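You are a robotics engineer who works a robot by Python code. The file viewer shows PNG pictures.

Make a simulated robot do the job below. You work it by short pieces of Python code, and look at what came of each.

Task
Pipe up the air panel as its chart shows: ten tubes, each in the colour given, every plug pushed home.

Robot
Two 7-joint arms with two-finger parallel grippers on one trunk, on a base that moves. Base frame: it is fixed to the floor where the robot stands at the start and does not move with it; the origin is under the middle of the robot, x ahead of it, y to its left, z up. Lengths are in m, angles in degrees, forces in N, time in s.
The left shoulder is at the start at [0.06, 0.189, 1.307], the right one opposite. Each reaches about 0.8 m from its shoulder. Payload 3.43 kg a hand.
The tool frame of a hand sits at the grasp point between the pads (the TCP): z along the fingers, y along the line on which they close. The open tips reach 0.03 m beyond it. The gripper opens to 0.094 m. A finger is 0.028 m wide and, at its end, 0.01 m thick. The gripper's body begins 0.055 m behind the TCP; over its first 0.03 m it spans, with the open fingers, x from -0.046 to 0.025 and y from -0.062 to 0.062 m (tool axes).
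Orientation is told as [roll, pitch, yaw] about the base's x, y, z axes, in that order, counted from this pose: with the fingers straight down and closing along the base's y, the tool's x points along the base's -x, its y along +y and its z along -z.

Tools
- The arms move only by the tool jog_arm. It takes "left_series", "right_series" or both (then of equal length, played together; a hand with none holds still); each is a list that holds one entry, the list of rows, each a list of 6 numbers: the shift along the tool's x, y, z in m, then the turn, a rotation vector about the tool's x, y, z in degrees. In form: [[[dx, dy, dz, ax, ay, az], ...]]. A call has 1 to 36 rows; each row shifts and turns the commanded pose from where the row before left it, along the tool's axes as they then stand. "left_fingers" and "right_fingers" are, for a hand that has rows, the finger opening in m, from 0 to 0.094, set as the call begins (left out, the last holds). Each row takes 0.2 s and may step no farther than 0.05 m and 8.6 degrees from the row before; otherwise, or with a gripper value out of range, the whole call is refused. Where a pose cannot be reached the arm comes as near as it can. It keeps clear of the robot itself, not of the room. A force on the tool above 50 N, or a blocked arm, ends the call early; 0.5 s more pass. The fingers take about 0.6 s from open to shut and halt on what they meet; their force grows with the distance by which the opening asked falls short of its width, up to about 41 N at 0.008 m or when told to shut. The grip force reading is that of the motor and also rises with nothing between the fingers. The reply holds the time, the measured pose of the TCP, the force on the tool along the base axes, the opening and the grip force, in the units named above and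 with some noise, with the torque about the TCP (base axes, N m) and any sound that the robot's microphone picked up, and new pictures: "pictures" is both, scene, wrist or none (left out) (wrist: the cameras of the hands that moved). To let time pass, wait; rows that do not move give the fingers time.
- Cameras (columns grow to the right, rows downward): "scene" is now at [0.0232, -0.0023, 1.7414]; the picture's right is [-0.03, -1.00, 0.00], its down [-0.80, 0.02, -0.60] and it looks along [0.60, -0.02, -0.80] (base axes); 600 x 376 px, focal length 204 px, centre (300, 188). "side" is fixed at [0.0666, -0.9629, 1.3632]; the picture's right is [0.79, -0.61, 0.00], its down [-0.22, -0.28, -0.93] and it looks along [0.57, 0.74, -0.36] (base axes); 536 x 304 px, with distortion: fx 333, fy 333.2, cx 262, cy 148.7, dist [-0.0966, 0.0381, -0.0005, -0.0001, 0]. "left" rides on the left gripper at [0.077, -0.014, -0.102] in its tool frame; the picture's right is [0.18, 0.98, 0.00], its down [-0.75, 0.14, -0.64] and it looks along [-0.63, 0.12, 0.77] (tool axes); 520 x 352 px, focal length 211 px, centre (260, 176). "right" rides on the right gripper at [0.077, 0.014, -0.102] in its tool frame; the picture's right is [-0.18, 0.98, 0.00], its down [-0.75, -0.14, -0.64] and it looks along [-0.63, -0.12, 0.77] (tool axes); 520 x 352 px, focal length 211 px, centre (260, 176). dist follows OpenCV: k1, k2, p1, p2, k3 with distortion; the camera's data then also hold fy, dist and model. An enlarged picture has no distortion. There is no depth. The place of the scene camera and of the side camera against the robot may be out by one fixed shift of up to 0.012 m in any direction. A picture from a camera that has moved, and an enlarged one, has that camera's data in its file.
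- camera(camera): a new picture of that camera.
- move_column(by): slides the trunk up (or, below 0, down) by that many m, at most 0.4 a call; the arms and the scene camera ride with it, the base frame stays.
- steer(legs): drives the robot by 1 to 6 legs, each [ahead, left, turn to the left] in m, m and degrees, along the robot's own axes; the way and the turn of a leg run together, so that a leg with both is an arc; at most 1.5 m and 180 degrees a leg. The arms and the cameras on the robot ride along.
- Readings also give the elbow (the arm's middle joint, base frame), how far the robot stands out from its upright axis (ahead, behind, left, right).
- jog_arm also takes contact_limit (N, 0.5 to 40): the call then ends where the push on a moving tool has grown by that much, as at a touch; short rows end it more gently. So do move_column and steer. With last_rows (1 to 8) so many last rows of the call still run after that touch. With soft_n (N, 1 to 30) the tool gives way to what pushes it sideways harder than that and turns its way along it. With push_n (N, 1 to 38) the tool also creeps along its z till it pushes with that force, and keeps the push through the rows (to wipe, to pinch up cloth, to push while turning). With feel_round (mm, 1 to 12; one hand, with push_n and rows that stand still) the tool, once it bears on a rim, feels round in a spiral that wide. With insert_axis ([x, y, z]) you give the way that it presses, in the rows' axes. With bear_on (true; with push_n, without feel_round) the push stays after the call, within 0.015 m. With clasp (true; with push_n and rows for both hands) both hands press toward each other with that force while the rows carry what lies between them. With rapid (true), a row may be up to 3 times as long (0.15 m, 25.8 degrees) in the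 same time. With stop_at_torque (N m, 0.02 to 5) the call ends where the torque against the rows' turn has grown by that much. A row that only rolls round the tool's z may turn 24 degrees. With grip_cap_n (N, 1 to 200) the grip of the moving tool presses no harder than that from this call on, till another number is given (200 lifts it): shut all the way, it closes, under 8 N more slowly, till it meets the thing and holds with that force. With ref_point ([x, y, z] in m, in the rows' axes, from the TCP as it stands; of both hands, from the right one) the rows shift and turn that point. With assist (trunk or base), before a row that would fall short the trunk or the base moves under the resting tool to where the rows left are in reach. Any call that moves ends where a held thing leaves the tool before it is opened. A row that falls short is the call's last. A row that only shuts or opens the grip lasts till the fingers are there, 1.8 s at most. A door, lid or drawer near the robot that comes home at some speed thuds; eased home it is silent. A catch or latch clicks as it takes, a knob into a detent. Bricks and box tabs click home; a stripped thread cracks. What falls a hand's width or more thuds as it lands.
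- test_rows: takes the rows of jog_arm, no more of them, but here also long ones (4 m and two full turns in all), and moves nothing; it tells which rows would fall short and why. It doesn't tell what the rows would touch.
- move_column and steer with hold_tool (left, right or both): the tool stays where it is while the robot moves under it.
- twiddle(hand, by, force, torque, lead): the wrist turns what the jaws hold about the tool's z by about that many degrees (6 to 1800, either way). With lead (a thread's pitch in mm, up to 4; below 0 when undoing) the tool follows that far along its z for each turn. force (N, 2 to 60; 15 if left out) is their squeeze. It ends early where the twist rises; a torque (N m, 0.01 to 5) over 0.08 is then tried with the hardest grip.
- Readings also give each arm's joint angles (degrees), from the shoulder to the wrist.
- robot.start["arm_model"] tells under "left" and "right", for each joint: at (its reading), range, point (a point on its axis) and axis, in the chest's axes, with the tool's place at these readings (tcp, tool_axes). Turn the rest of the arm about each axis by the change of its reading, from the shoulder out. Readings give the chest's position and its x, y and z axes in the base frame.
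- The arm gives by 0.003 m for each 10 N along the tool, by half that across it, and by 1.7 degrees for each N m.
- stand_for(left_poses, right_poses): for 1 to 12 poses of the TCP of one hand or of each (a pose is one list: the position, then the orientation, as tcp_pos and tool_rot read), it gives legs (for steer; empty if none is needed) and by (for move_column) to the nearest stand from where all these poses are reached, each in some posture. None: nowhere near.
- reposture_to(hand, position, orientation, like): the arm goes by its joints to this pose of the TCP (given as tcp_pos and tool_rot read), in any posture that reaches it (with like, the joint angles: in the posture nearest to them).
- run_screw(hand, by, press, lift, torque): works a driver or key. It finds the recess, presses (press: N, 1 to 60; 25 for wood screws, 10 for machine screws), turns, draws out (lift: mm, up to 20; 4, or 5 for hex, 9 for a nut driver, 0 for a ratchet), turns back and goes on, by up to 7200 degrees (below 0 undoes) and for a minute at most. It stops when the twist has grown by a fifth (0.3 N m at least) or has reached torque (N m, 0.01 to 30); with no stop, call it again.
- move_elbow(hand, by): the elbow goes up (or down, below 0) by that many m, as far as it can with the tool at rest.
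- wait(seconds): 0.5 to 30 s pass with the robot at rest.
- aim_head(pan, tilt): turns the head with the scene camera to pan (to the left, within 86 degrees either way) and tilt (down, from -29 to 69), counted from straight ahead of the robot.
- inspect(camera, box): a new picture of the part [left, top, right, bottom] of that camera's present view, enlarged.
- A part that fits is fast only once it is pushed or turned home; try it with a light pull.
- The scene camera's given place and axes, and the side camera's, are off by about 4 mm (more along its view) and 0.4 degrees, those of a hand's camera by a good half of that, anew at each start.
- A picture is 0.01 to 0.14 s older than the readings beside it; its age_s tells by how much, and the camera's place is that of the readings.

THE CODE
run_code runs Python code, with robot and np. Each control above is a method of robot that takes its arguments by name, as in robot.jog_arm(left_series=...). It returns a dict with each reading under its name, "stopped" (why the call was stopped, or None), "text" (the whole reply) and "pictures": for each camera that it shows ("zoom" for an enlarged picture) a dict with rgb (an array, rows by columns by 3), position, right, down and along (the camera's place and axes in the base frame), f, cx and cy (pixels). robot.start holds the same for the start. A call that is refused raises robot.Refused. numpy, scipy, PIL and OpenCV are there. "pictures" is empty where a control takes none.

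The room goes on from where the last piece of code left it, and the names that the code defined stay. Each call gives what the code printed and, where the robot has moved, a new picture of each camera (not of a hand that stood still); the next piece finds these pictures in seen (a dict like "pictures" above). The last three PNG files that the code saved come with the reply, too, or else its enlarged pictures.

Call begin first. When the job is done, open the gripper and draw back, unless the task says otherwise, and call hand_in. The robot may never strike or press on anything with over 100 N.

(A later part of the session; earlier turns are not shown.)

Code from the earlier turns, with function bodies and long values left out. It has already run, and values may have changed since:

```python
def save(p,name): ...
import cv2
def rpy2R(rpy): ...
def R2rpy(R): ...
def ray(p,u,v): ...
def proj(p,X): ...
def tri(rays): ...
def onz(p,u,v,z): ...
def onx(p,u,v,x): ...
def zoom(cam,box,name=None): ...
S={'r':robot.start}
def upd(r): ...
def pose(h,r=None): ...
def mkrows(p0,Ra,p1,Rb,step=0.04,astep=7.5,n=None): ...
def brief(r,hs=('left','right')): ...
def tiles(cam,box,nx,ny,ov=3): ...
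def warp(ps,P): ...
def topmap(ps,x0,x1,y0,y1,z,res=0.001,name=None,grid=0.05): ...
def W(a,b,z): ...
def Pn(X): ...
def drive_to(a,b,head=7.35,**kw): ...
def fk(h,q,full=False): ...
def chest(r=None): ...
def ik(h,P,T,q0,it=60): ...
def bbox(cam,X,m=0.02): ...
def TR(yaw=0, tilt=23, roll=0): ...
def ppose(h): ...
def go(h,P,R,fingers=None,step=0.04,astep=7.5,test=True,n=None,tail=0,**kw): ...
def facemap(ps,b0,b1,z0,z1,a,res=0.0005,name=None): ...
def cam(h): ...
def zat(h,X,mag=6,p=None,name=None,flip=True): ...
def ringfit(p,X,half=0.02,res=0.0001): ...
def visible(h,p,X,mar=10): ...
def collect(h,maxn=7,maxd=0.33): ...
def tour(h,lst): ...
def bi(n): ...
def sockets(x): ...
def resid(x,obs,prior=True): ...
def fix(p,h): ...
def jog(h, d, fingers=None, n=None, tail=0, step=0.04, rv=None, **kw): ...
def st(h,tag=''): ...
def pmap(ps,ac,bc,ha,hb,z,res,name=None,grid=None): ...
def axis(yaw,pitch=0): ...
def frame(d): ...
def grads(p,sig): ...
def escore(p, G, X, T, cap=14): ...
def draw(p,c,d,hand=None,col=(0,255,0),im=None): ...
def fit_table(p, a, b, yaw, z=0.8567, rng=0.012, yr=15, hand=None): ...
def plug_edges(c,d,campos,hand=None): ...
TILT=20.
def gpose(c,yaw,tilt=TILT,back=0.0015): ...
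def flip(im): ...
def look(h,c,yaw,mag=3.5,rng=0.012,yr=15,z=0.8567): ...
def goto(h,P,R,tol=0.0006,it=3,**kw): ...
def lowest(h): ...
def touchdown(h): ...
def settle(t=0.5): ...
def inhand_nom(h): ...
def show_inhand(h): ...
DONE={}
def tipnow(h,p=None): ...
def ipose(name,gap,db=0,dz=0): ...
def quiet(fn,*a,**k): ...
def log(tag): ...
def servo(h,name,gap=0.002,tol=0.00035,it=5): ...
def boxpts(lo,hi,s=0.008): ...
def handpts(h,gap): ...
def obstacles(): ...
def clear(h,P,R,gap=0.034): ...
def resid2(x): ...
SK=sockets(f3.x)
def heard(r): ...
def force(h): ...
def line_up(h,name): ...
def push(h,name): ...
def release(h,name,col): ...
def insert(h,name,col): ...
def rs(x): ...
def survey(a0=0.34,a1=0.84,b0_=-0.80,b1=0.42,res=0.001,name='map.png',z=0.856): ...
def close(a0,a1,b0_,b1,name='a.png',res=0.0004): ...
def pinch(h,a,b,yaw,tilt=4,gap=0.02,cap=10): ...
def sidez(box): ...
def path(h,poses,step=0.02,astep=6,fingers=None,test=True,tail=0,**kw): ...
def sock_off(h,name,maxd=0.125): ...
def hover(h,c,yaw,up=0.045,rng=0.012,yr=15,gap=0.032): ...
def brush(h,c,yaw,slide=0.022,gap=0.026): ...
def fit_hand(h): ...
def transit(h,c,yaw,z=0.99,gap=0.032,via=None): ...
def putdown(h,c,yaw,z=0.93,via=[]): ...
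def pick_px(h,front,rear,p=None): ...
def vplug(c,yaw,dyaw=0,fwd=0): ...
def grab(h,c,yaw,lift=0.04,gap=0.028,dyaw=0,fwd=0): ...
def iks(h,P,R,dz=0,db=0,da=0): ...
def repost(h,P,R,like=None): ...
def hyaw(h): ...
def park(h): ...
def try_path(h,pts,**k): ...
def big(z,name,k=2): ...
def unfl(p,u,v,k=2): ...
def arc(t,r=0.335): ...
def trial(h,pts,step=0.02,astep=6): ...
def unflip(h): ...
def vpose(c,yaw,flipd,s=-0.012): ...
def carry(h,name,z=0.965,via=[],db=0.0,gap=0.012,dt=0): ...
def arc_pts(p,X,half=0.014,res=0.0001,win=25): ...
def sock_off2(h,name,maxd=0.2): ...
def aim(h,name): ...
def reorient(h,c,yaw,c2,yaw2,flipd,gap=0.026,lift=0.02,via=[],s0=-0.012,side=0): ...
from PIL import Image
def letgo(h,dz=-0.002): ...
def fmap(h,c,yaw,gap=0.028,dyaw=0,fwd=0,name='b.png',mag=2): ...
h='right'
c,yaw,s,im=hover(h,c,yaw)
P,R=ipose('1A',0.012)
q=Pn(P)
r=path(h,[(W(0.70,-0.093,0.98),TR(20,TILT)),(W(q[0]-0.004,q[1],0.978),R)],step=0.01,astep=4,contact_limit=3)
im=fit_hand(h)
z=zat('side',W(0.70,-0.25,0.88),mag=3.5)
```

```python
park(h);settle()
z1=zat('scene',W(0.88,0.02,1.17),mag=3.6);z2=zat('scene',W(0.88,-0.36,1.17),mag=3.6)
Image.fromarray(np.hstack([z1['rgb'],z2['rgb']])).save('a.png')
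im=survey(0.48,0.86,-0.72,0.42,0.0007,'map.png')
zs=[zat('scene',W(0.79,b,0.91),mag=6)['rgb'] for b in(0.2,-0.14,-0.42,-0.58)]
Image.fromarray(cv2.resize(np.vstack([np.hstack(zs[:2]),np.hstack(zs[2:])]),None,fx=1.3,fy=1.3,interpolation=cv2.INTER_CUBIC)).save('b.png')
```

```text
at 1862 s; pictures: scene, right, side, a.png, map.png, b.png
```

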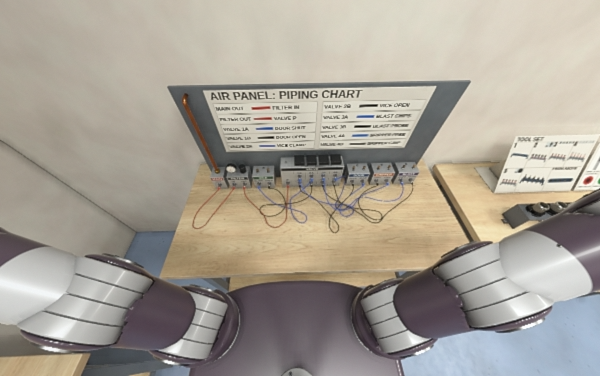

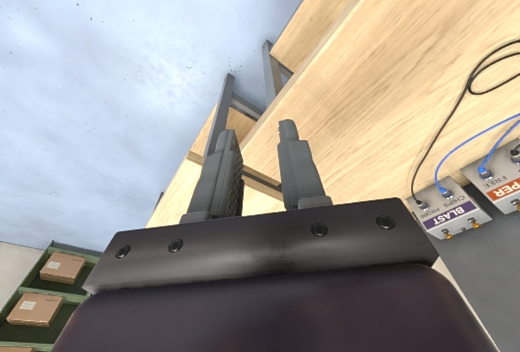

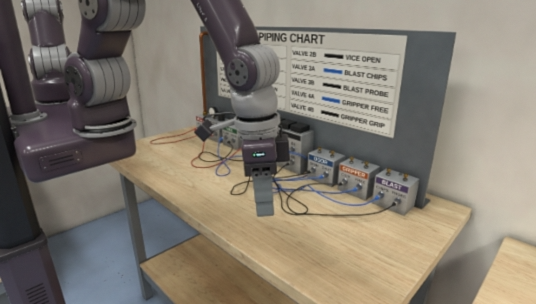

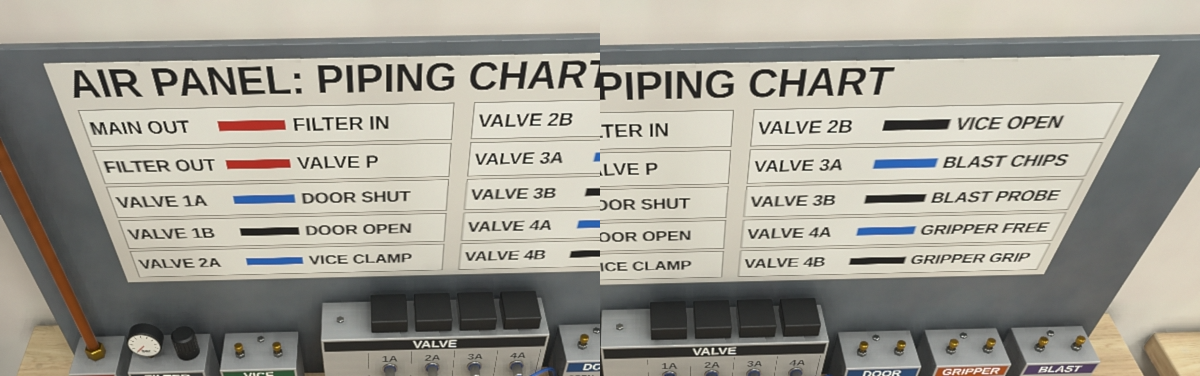

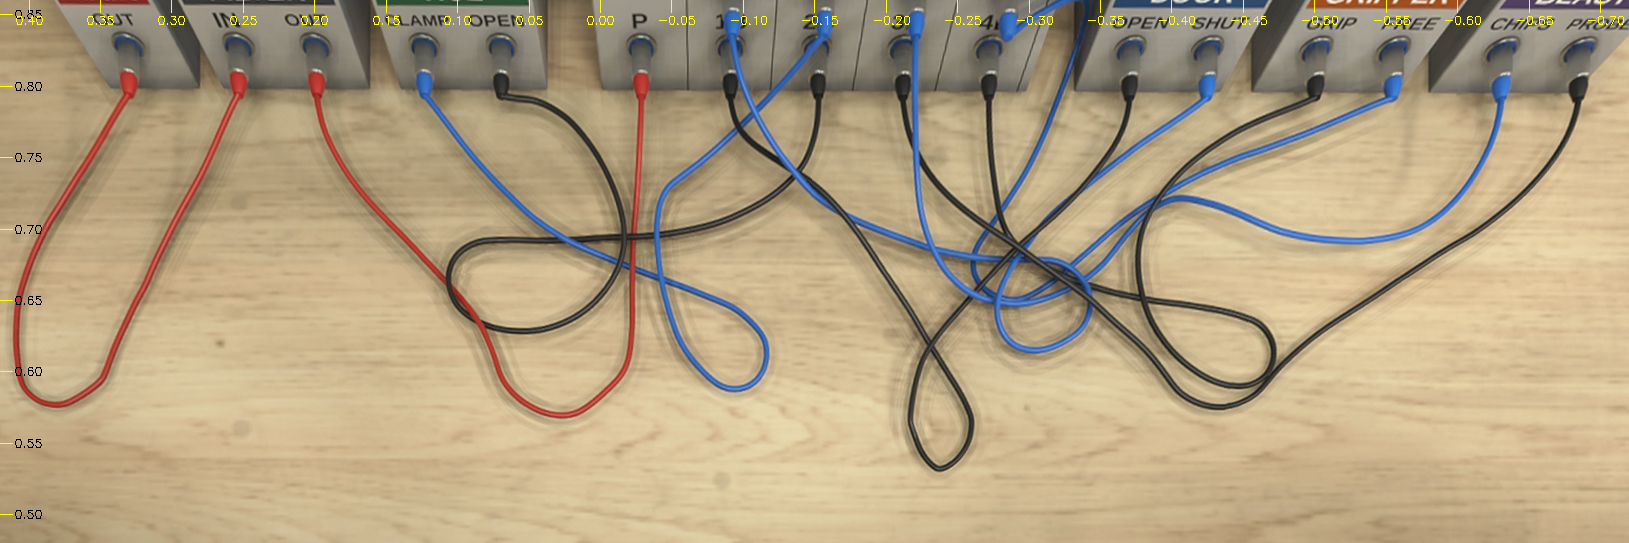

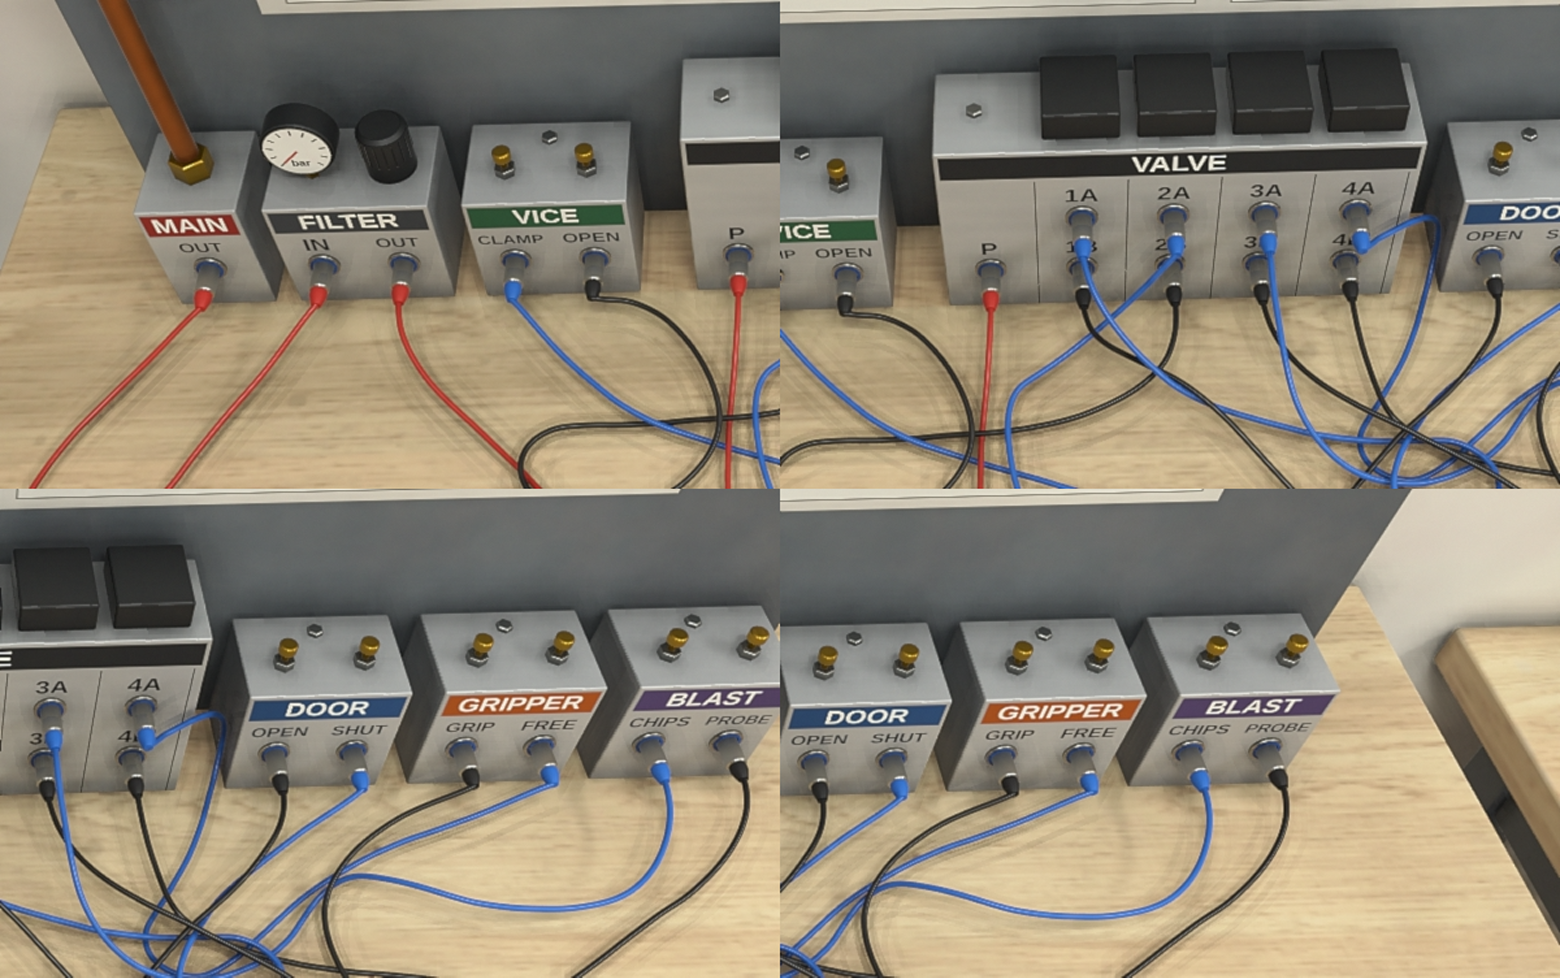

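```python
h='right'
R=TR(0,TILT)
path(h,[(W(0.55,-0.48,1.07),TR(-10,3)),(W(0.735,-0.385,1.02),R)],step=0.04,astep=7);settle();st(h)
def strip(names,z,bc,hb):
    ps=[fix(zat(h,W(0.78,SK[n][1],z),mag=4),h) for n in names]
    im=pmap(ps,0.785,bc,0.025,hb,z,0.00025,None,0.01)
    for a in(0.77,0.78):
        v=int((0.81-a)/0.00025);cv2.line(im,(0,v),(im.shape[1],v),(0,255,0),1)
    return im
i1=strip(['4B','DOPEN','DSHUT','GGRIP','GFREE'],0.89,-0.40,0.17)
go(h,W(0.735,-0.177,1.05),R);settle()
i2=strip(['1A','2A','3A','4A'],0.94,-0.177,0.17)
i3=strip(['P','1B','2B','3B','4B'],0.89,-0.177,0.17)
Image.fromarray(np.vstack([i1,i2,i3])).save('a.png')
```

```text
right [ 0.7369 -0.3809  1.021 ] [  0.2 -19.8   0.1] F [-0.4 -0.3  0. ] gap 0.0283 gf 0.1 []
at 1868 s; pictures: scene, right, side, a.png
```

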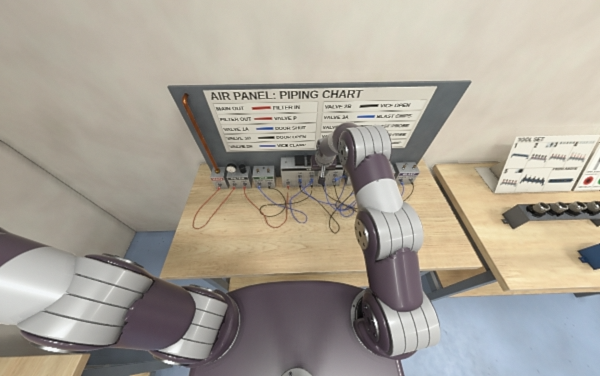

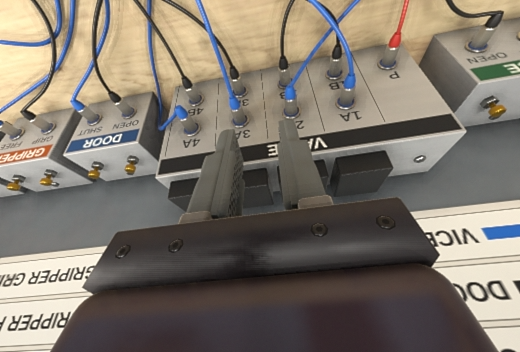

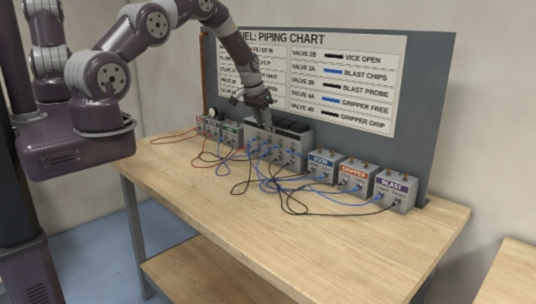

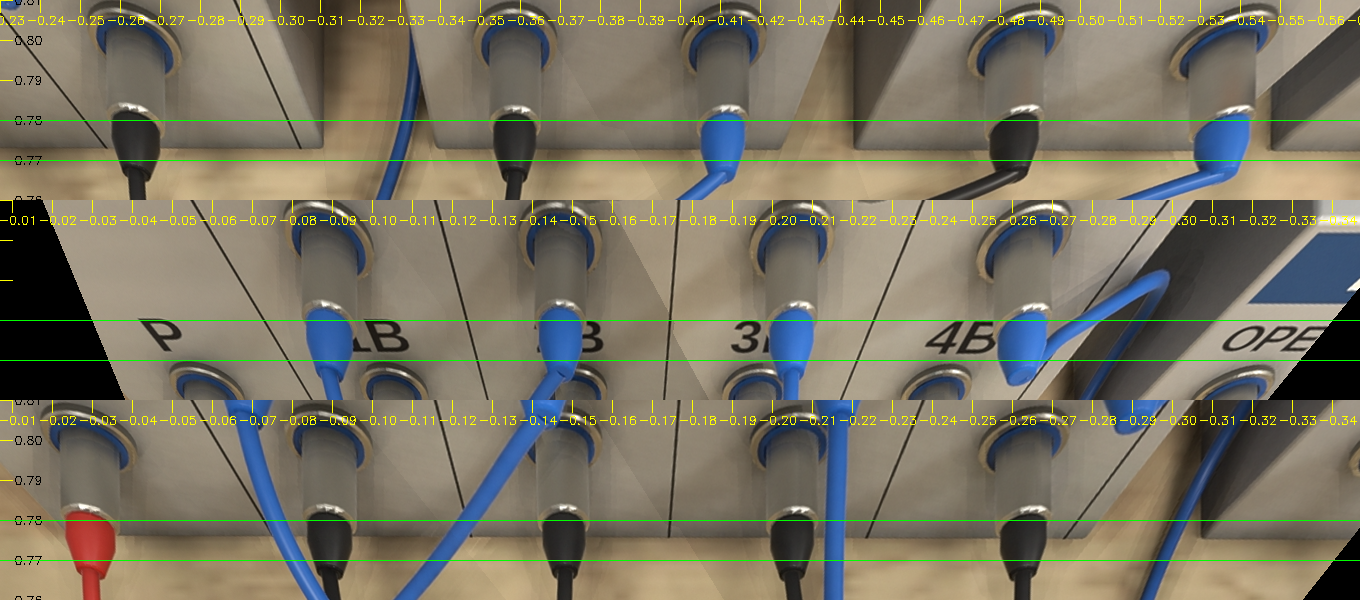

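```python
go(h,W(0.725,-0.235,1.05),R);settle()
def strip2(names,z,bc,hb,res=0.00012,cam_=None):
    cm=cam_ or h
    ps=[fix(zat(cm,W(0.785,SK[n][1],z),mag=5),cm) for n in names]
    im=pmap(ps,0.79,bc,0.027,hb,z,res,None,None)
    for a in(0.783,0.807):
        v=int((0.817-a)/res);cv2.line(im,(0,v),(im.shape[1],v),(0,255,0),1)
    return im
Image.fromarray(strip2(['2A','3A','4A'],0.94,-0.206,0.085)).save('a.png')
park(h);settle()
i1=strip2(['MAIN','FOUT','VOPEN','P'],0.89,0.14,0.2,0.0003,'scene')
i2=strip2(['DOPEN','GGRIP','CHIPS','PROBE'],0.89,-0.51,0.2,0.0003,'scene')
Image.fromarray(np.vstack([i1,i2])).save('b.png')
```

```text
at 1874 s; pictures: scene, right, side, a.png, b.png
```

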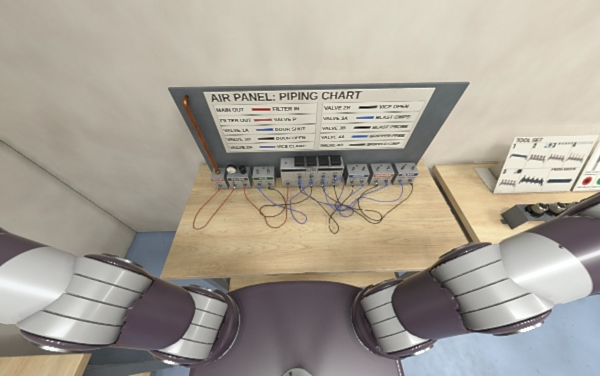

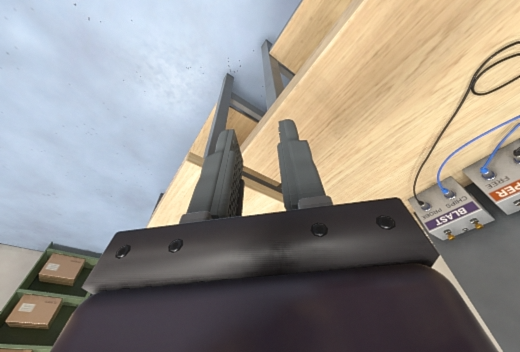

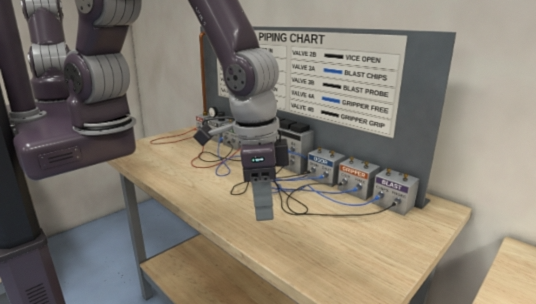

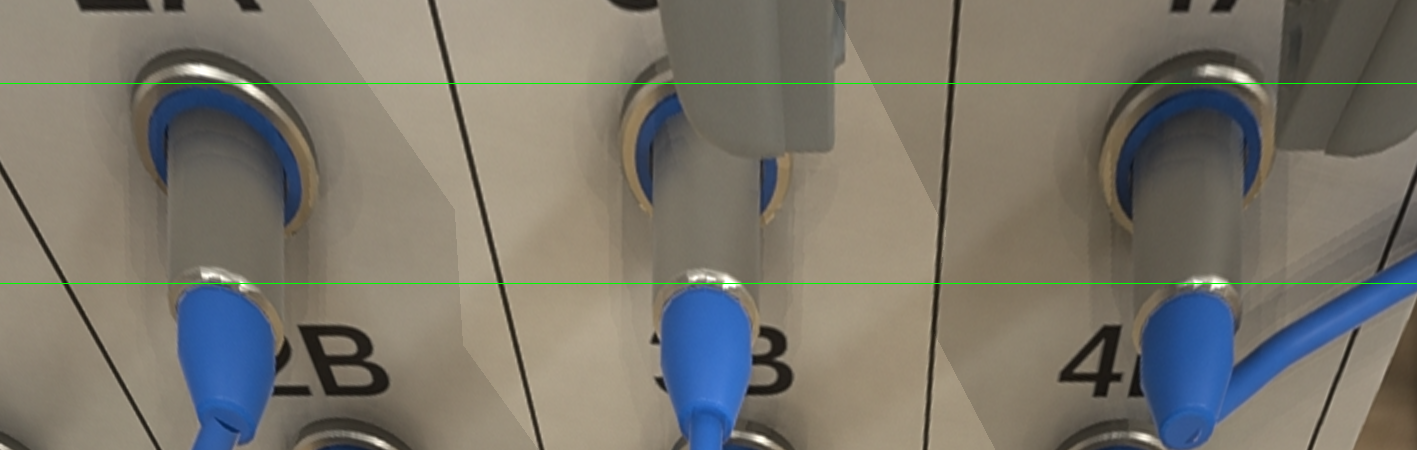

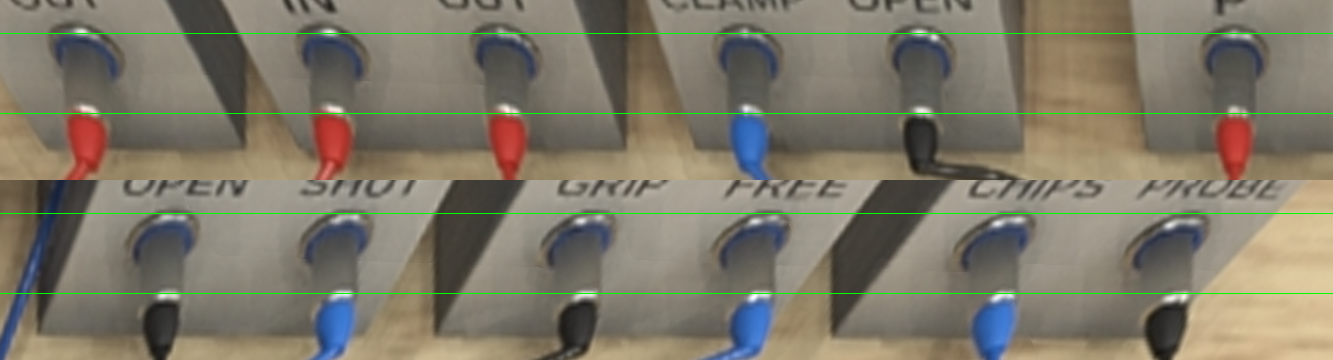

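```python
r=upd(robot.jog_arm(left_series=[[[0.]*6]*4],right_series=[[[0.]*6]*4],left_fingers=0.08,right_fingers=0.08));print(heard(r))
r=upd(robot.wait(seconds=5));print(heard(r));brief(r)
im=survey(0.48,0.88,-0.72,0.42,0.0008,'map.png')
```

```text
[]
[]
left [0.2289 0.5323 1.0901] [-0.4 -5.  52.5] F [0.1, -0.1, 0.4] gap 0.0801 gf 0.0 q [75.5, 24.4, 18.3, 105.3, 5.8, 27.9, -35.1]
right [ 0.3697 -0.581   1.0895] [  0.5  -5.  -37.6] F [-0.4, 0.2, -0.3] gap 0.0798 gf 0.0 q [74.8, 26.2, 15.9, 105.6, 6.1, 28.4, -35.6]
at 1881 s; pictures: scene, right, left, side, map.png
```

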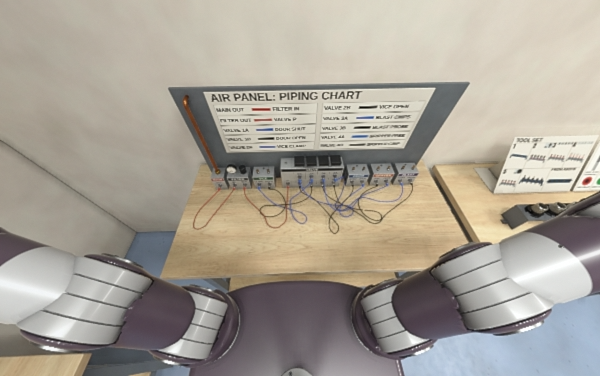

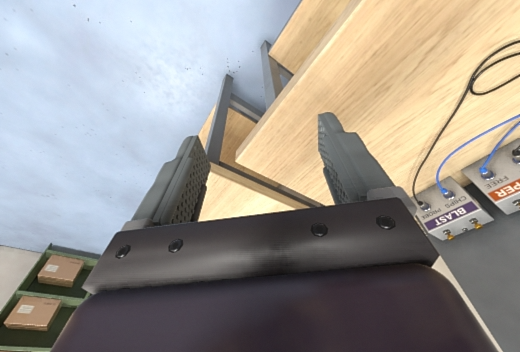

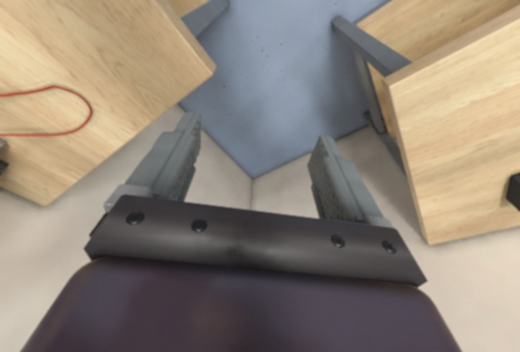

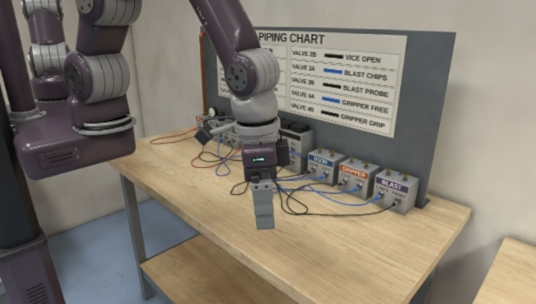

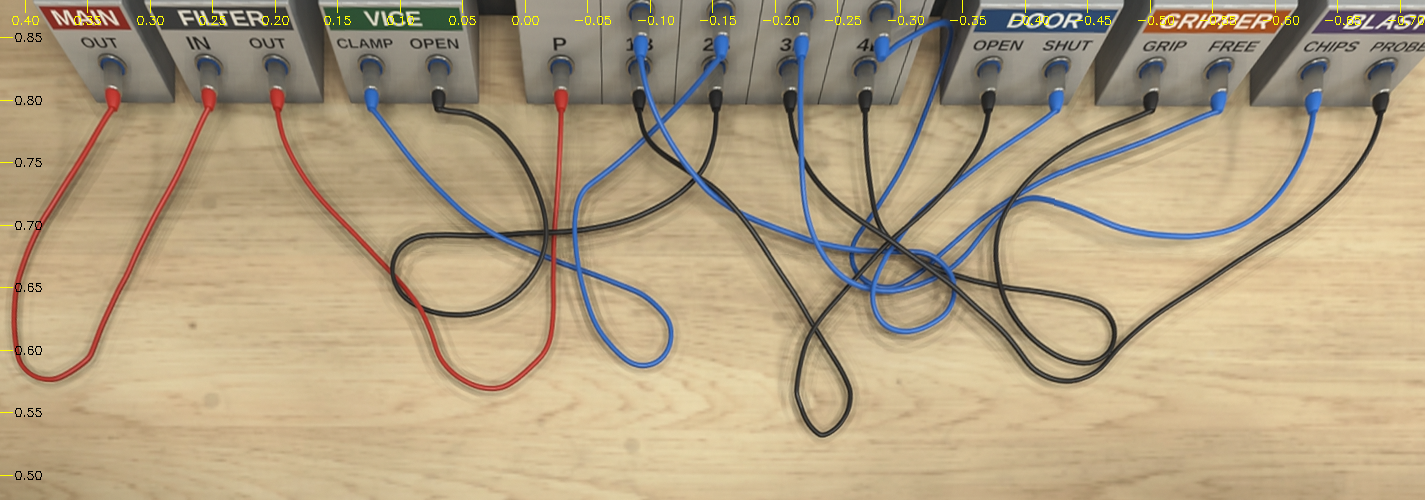

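Request:
hand_in()

```text
Handed in.
```

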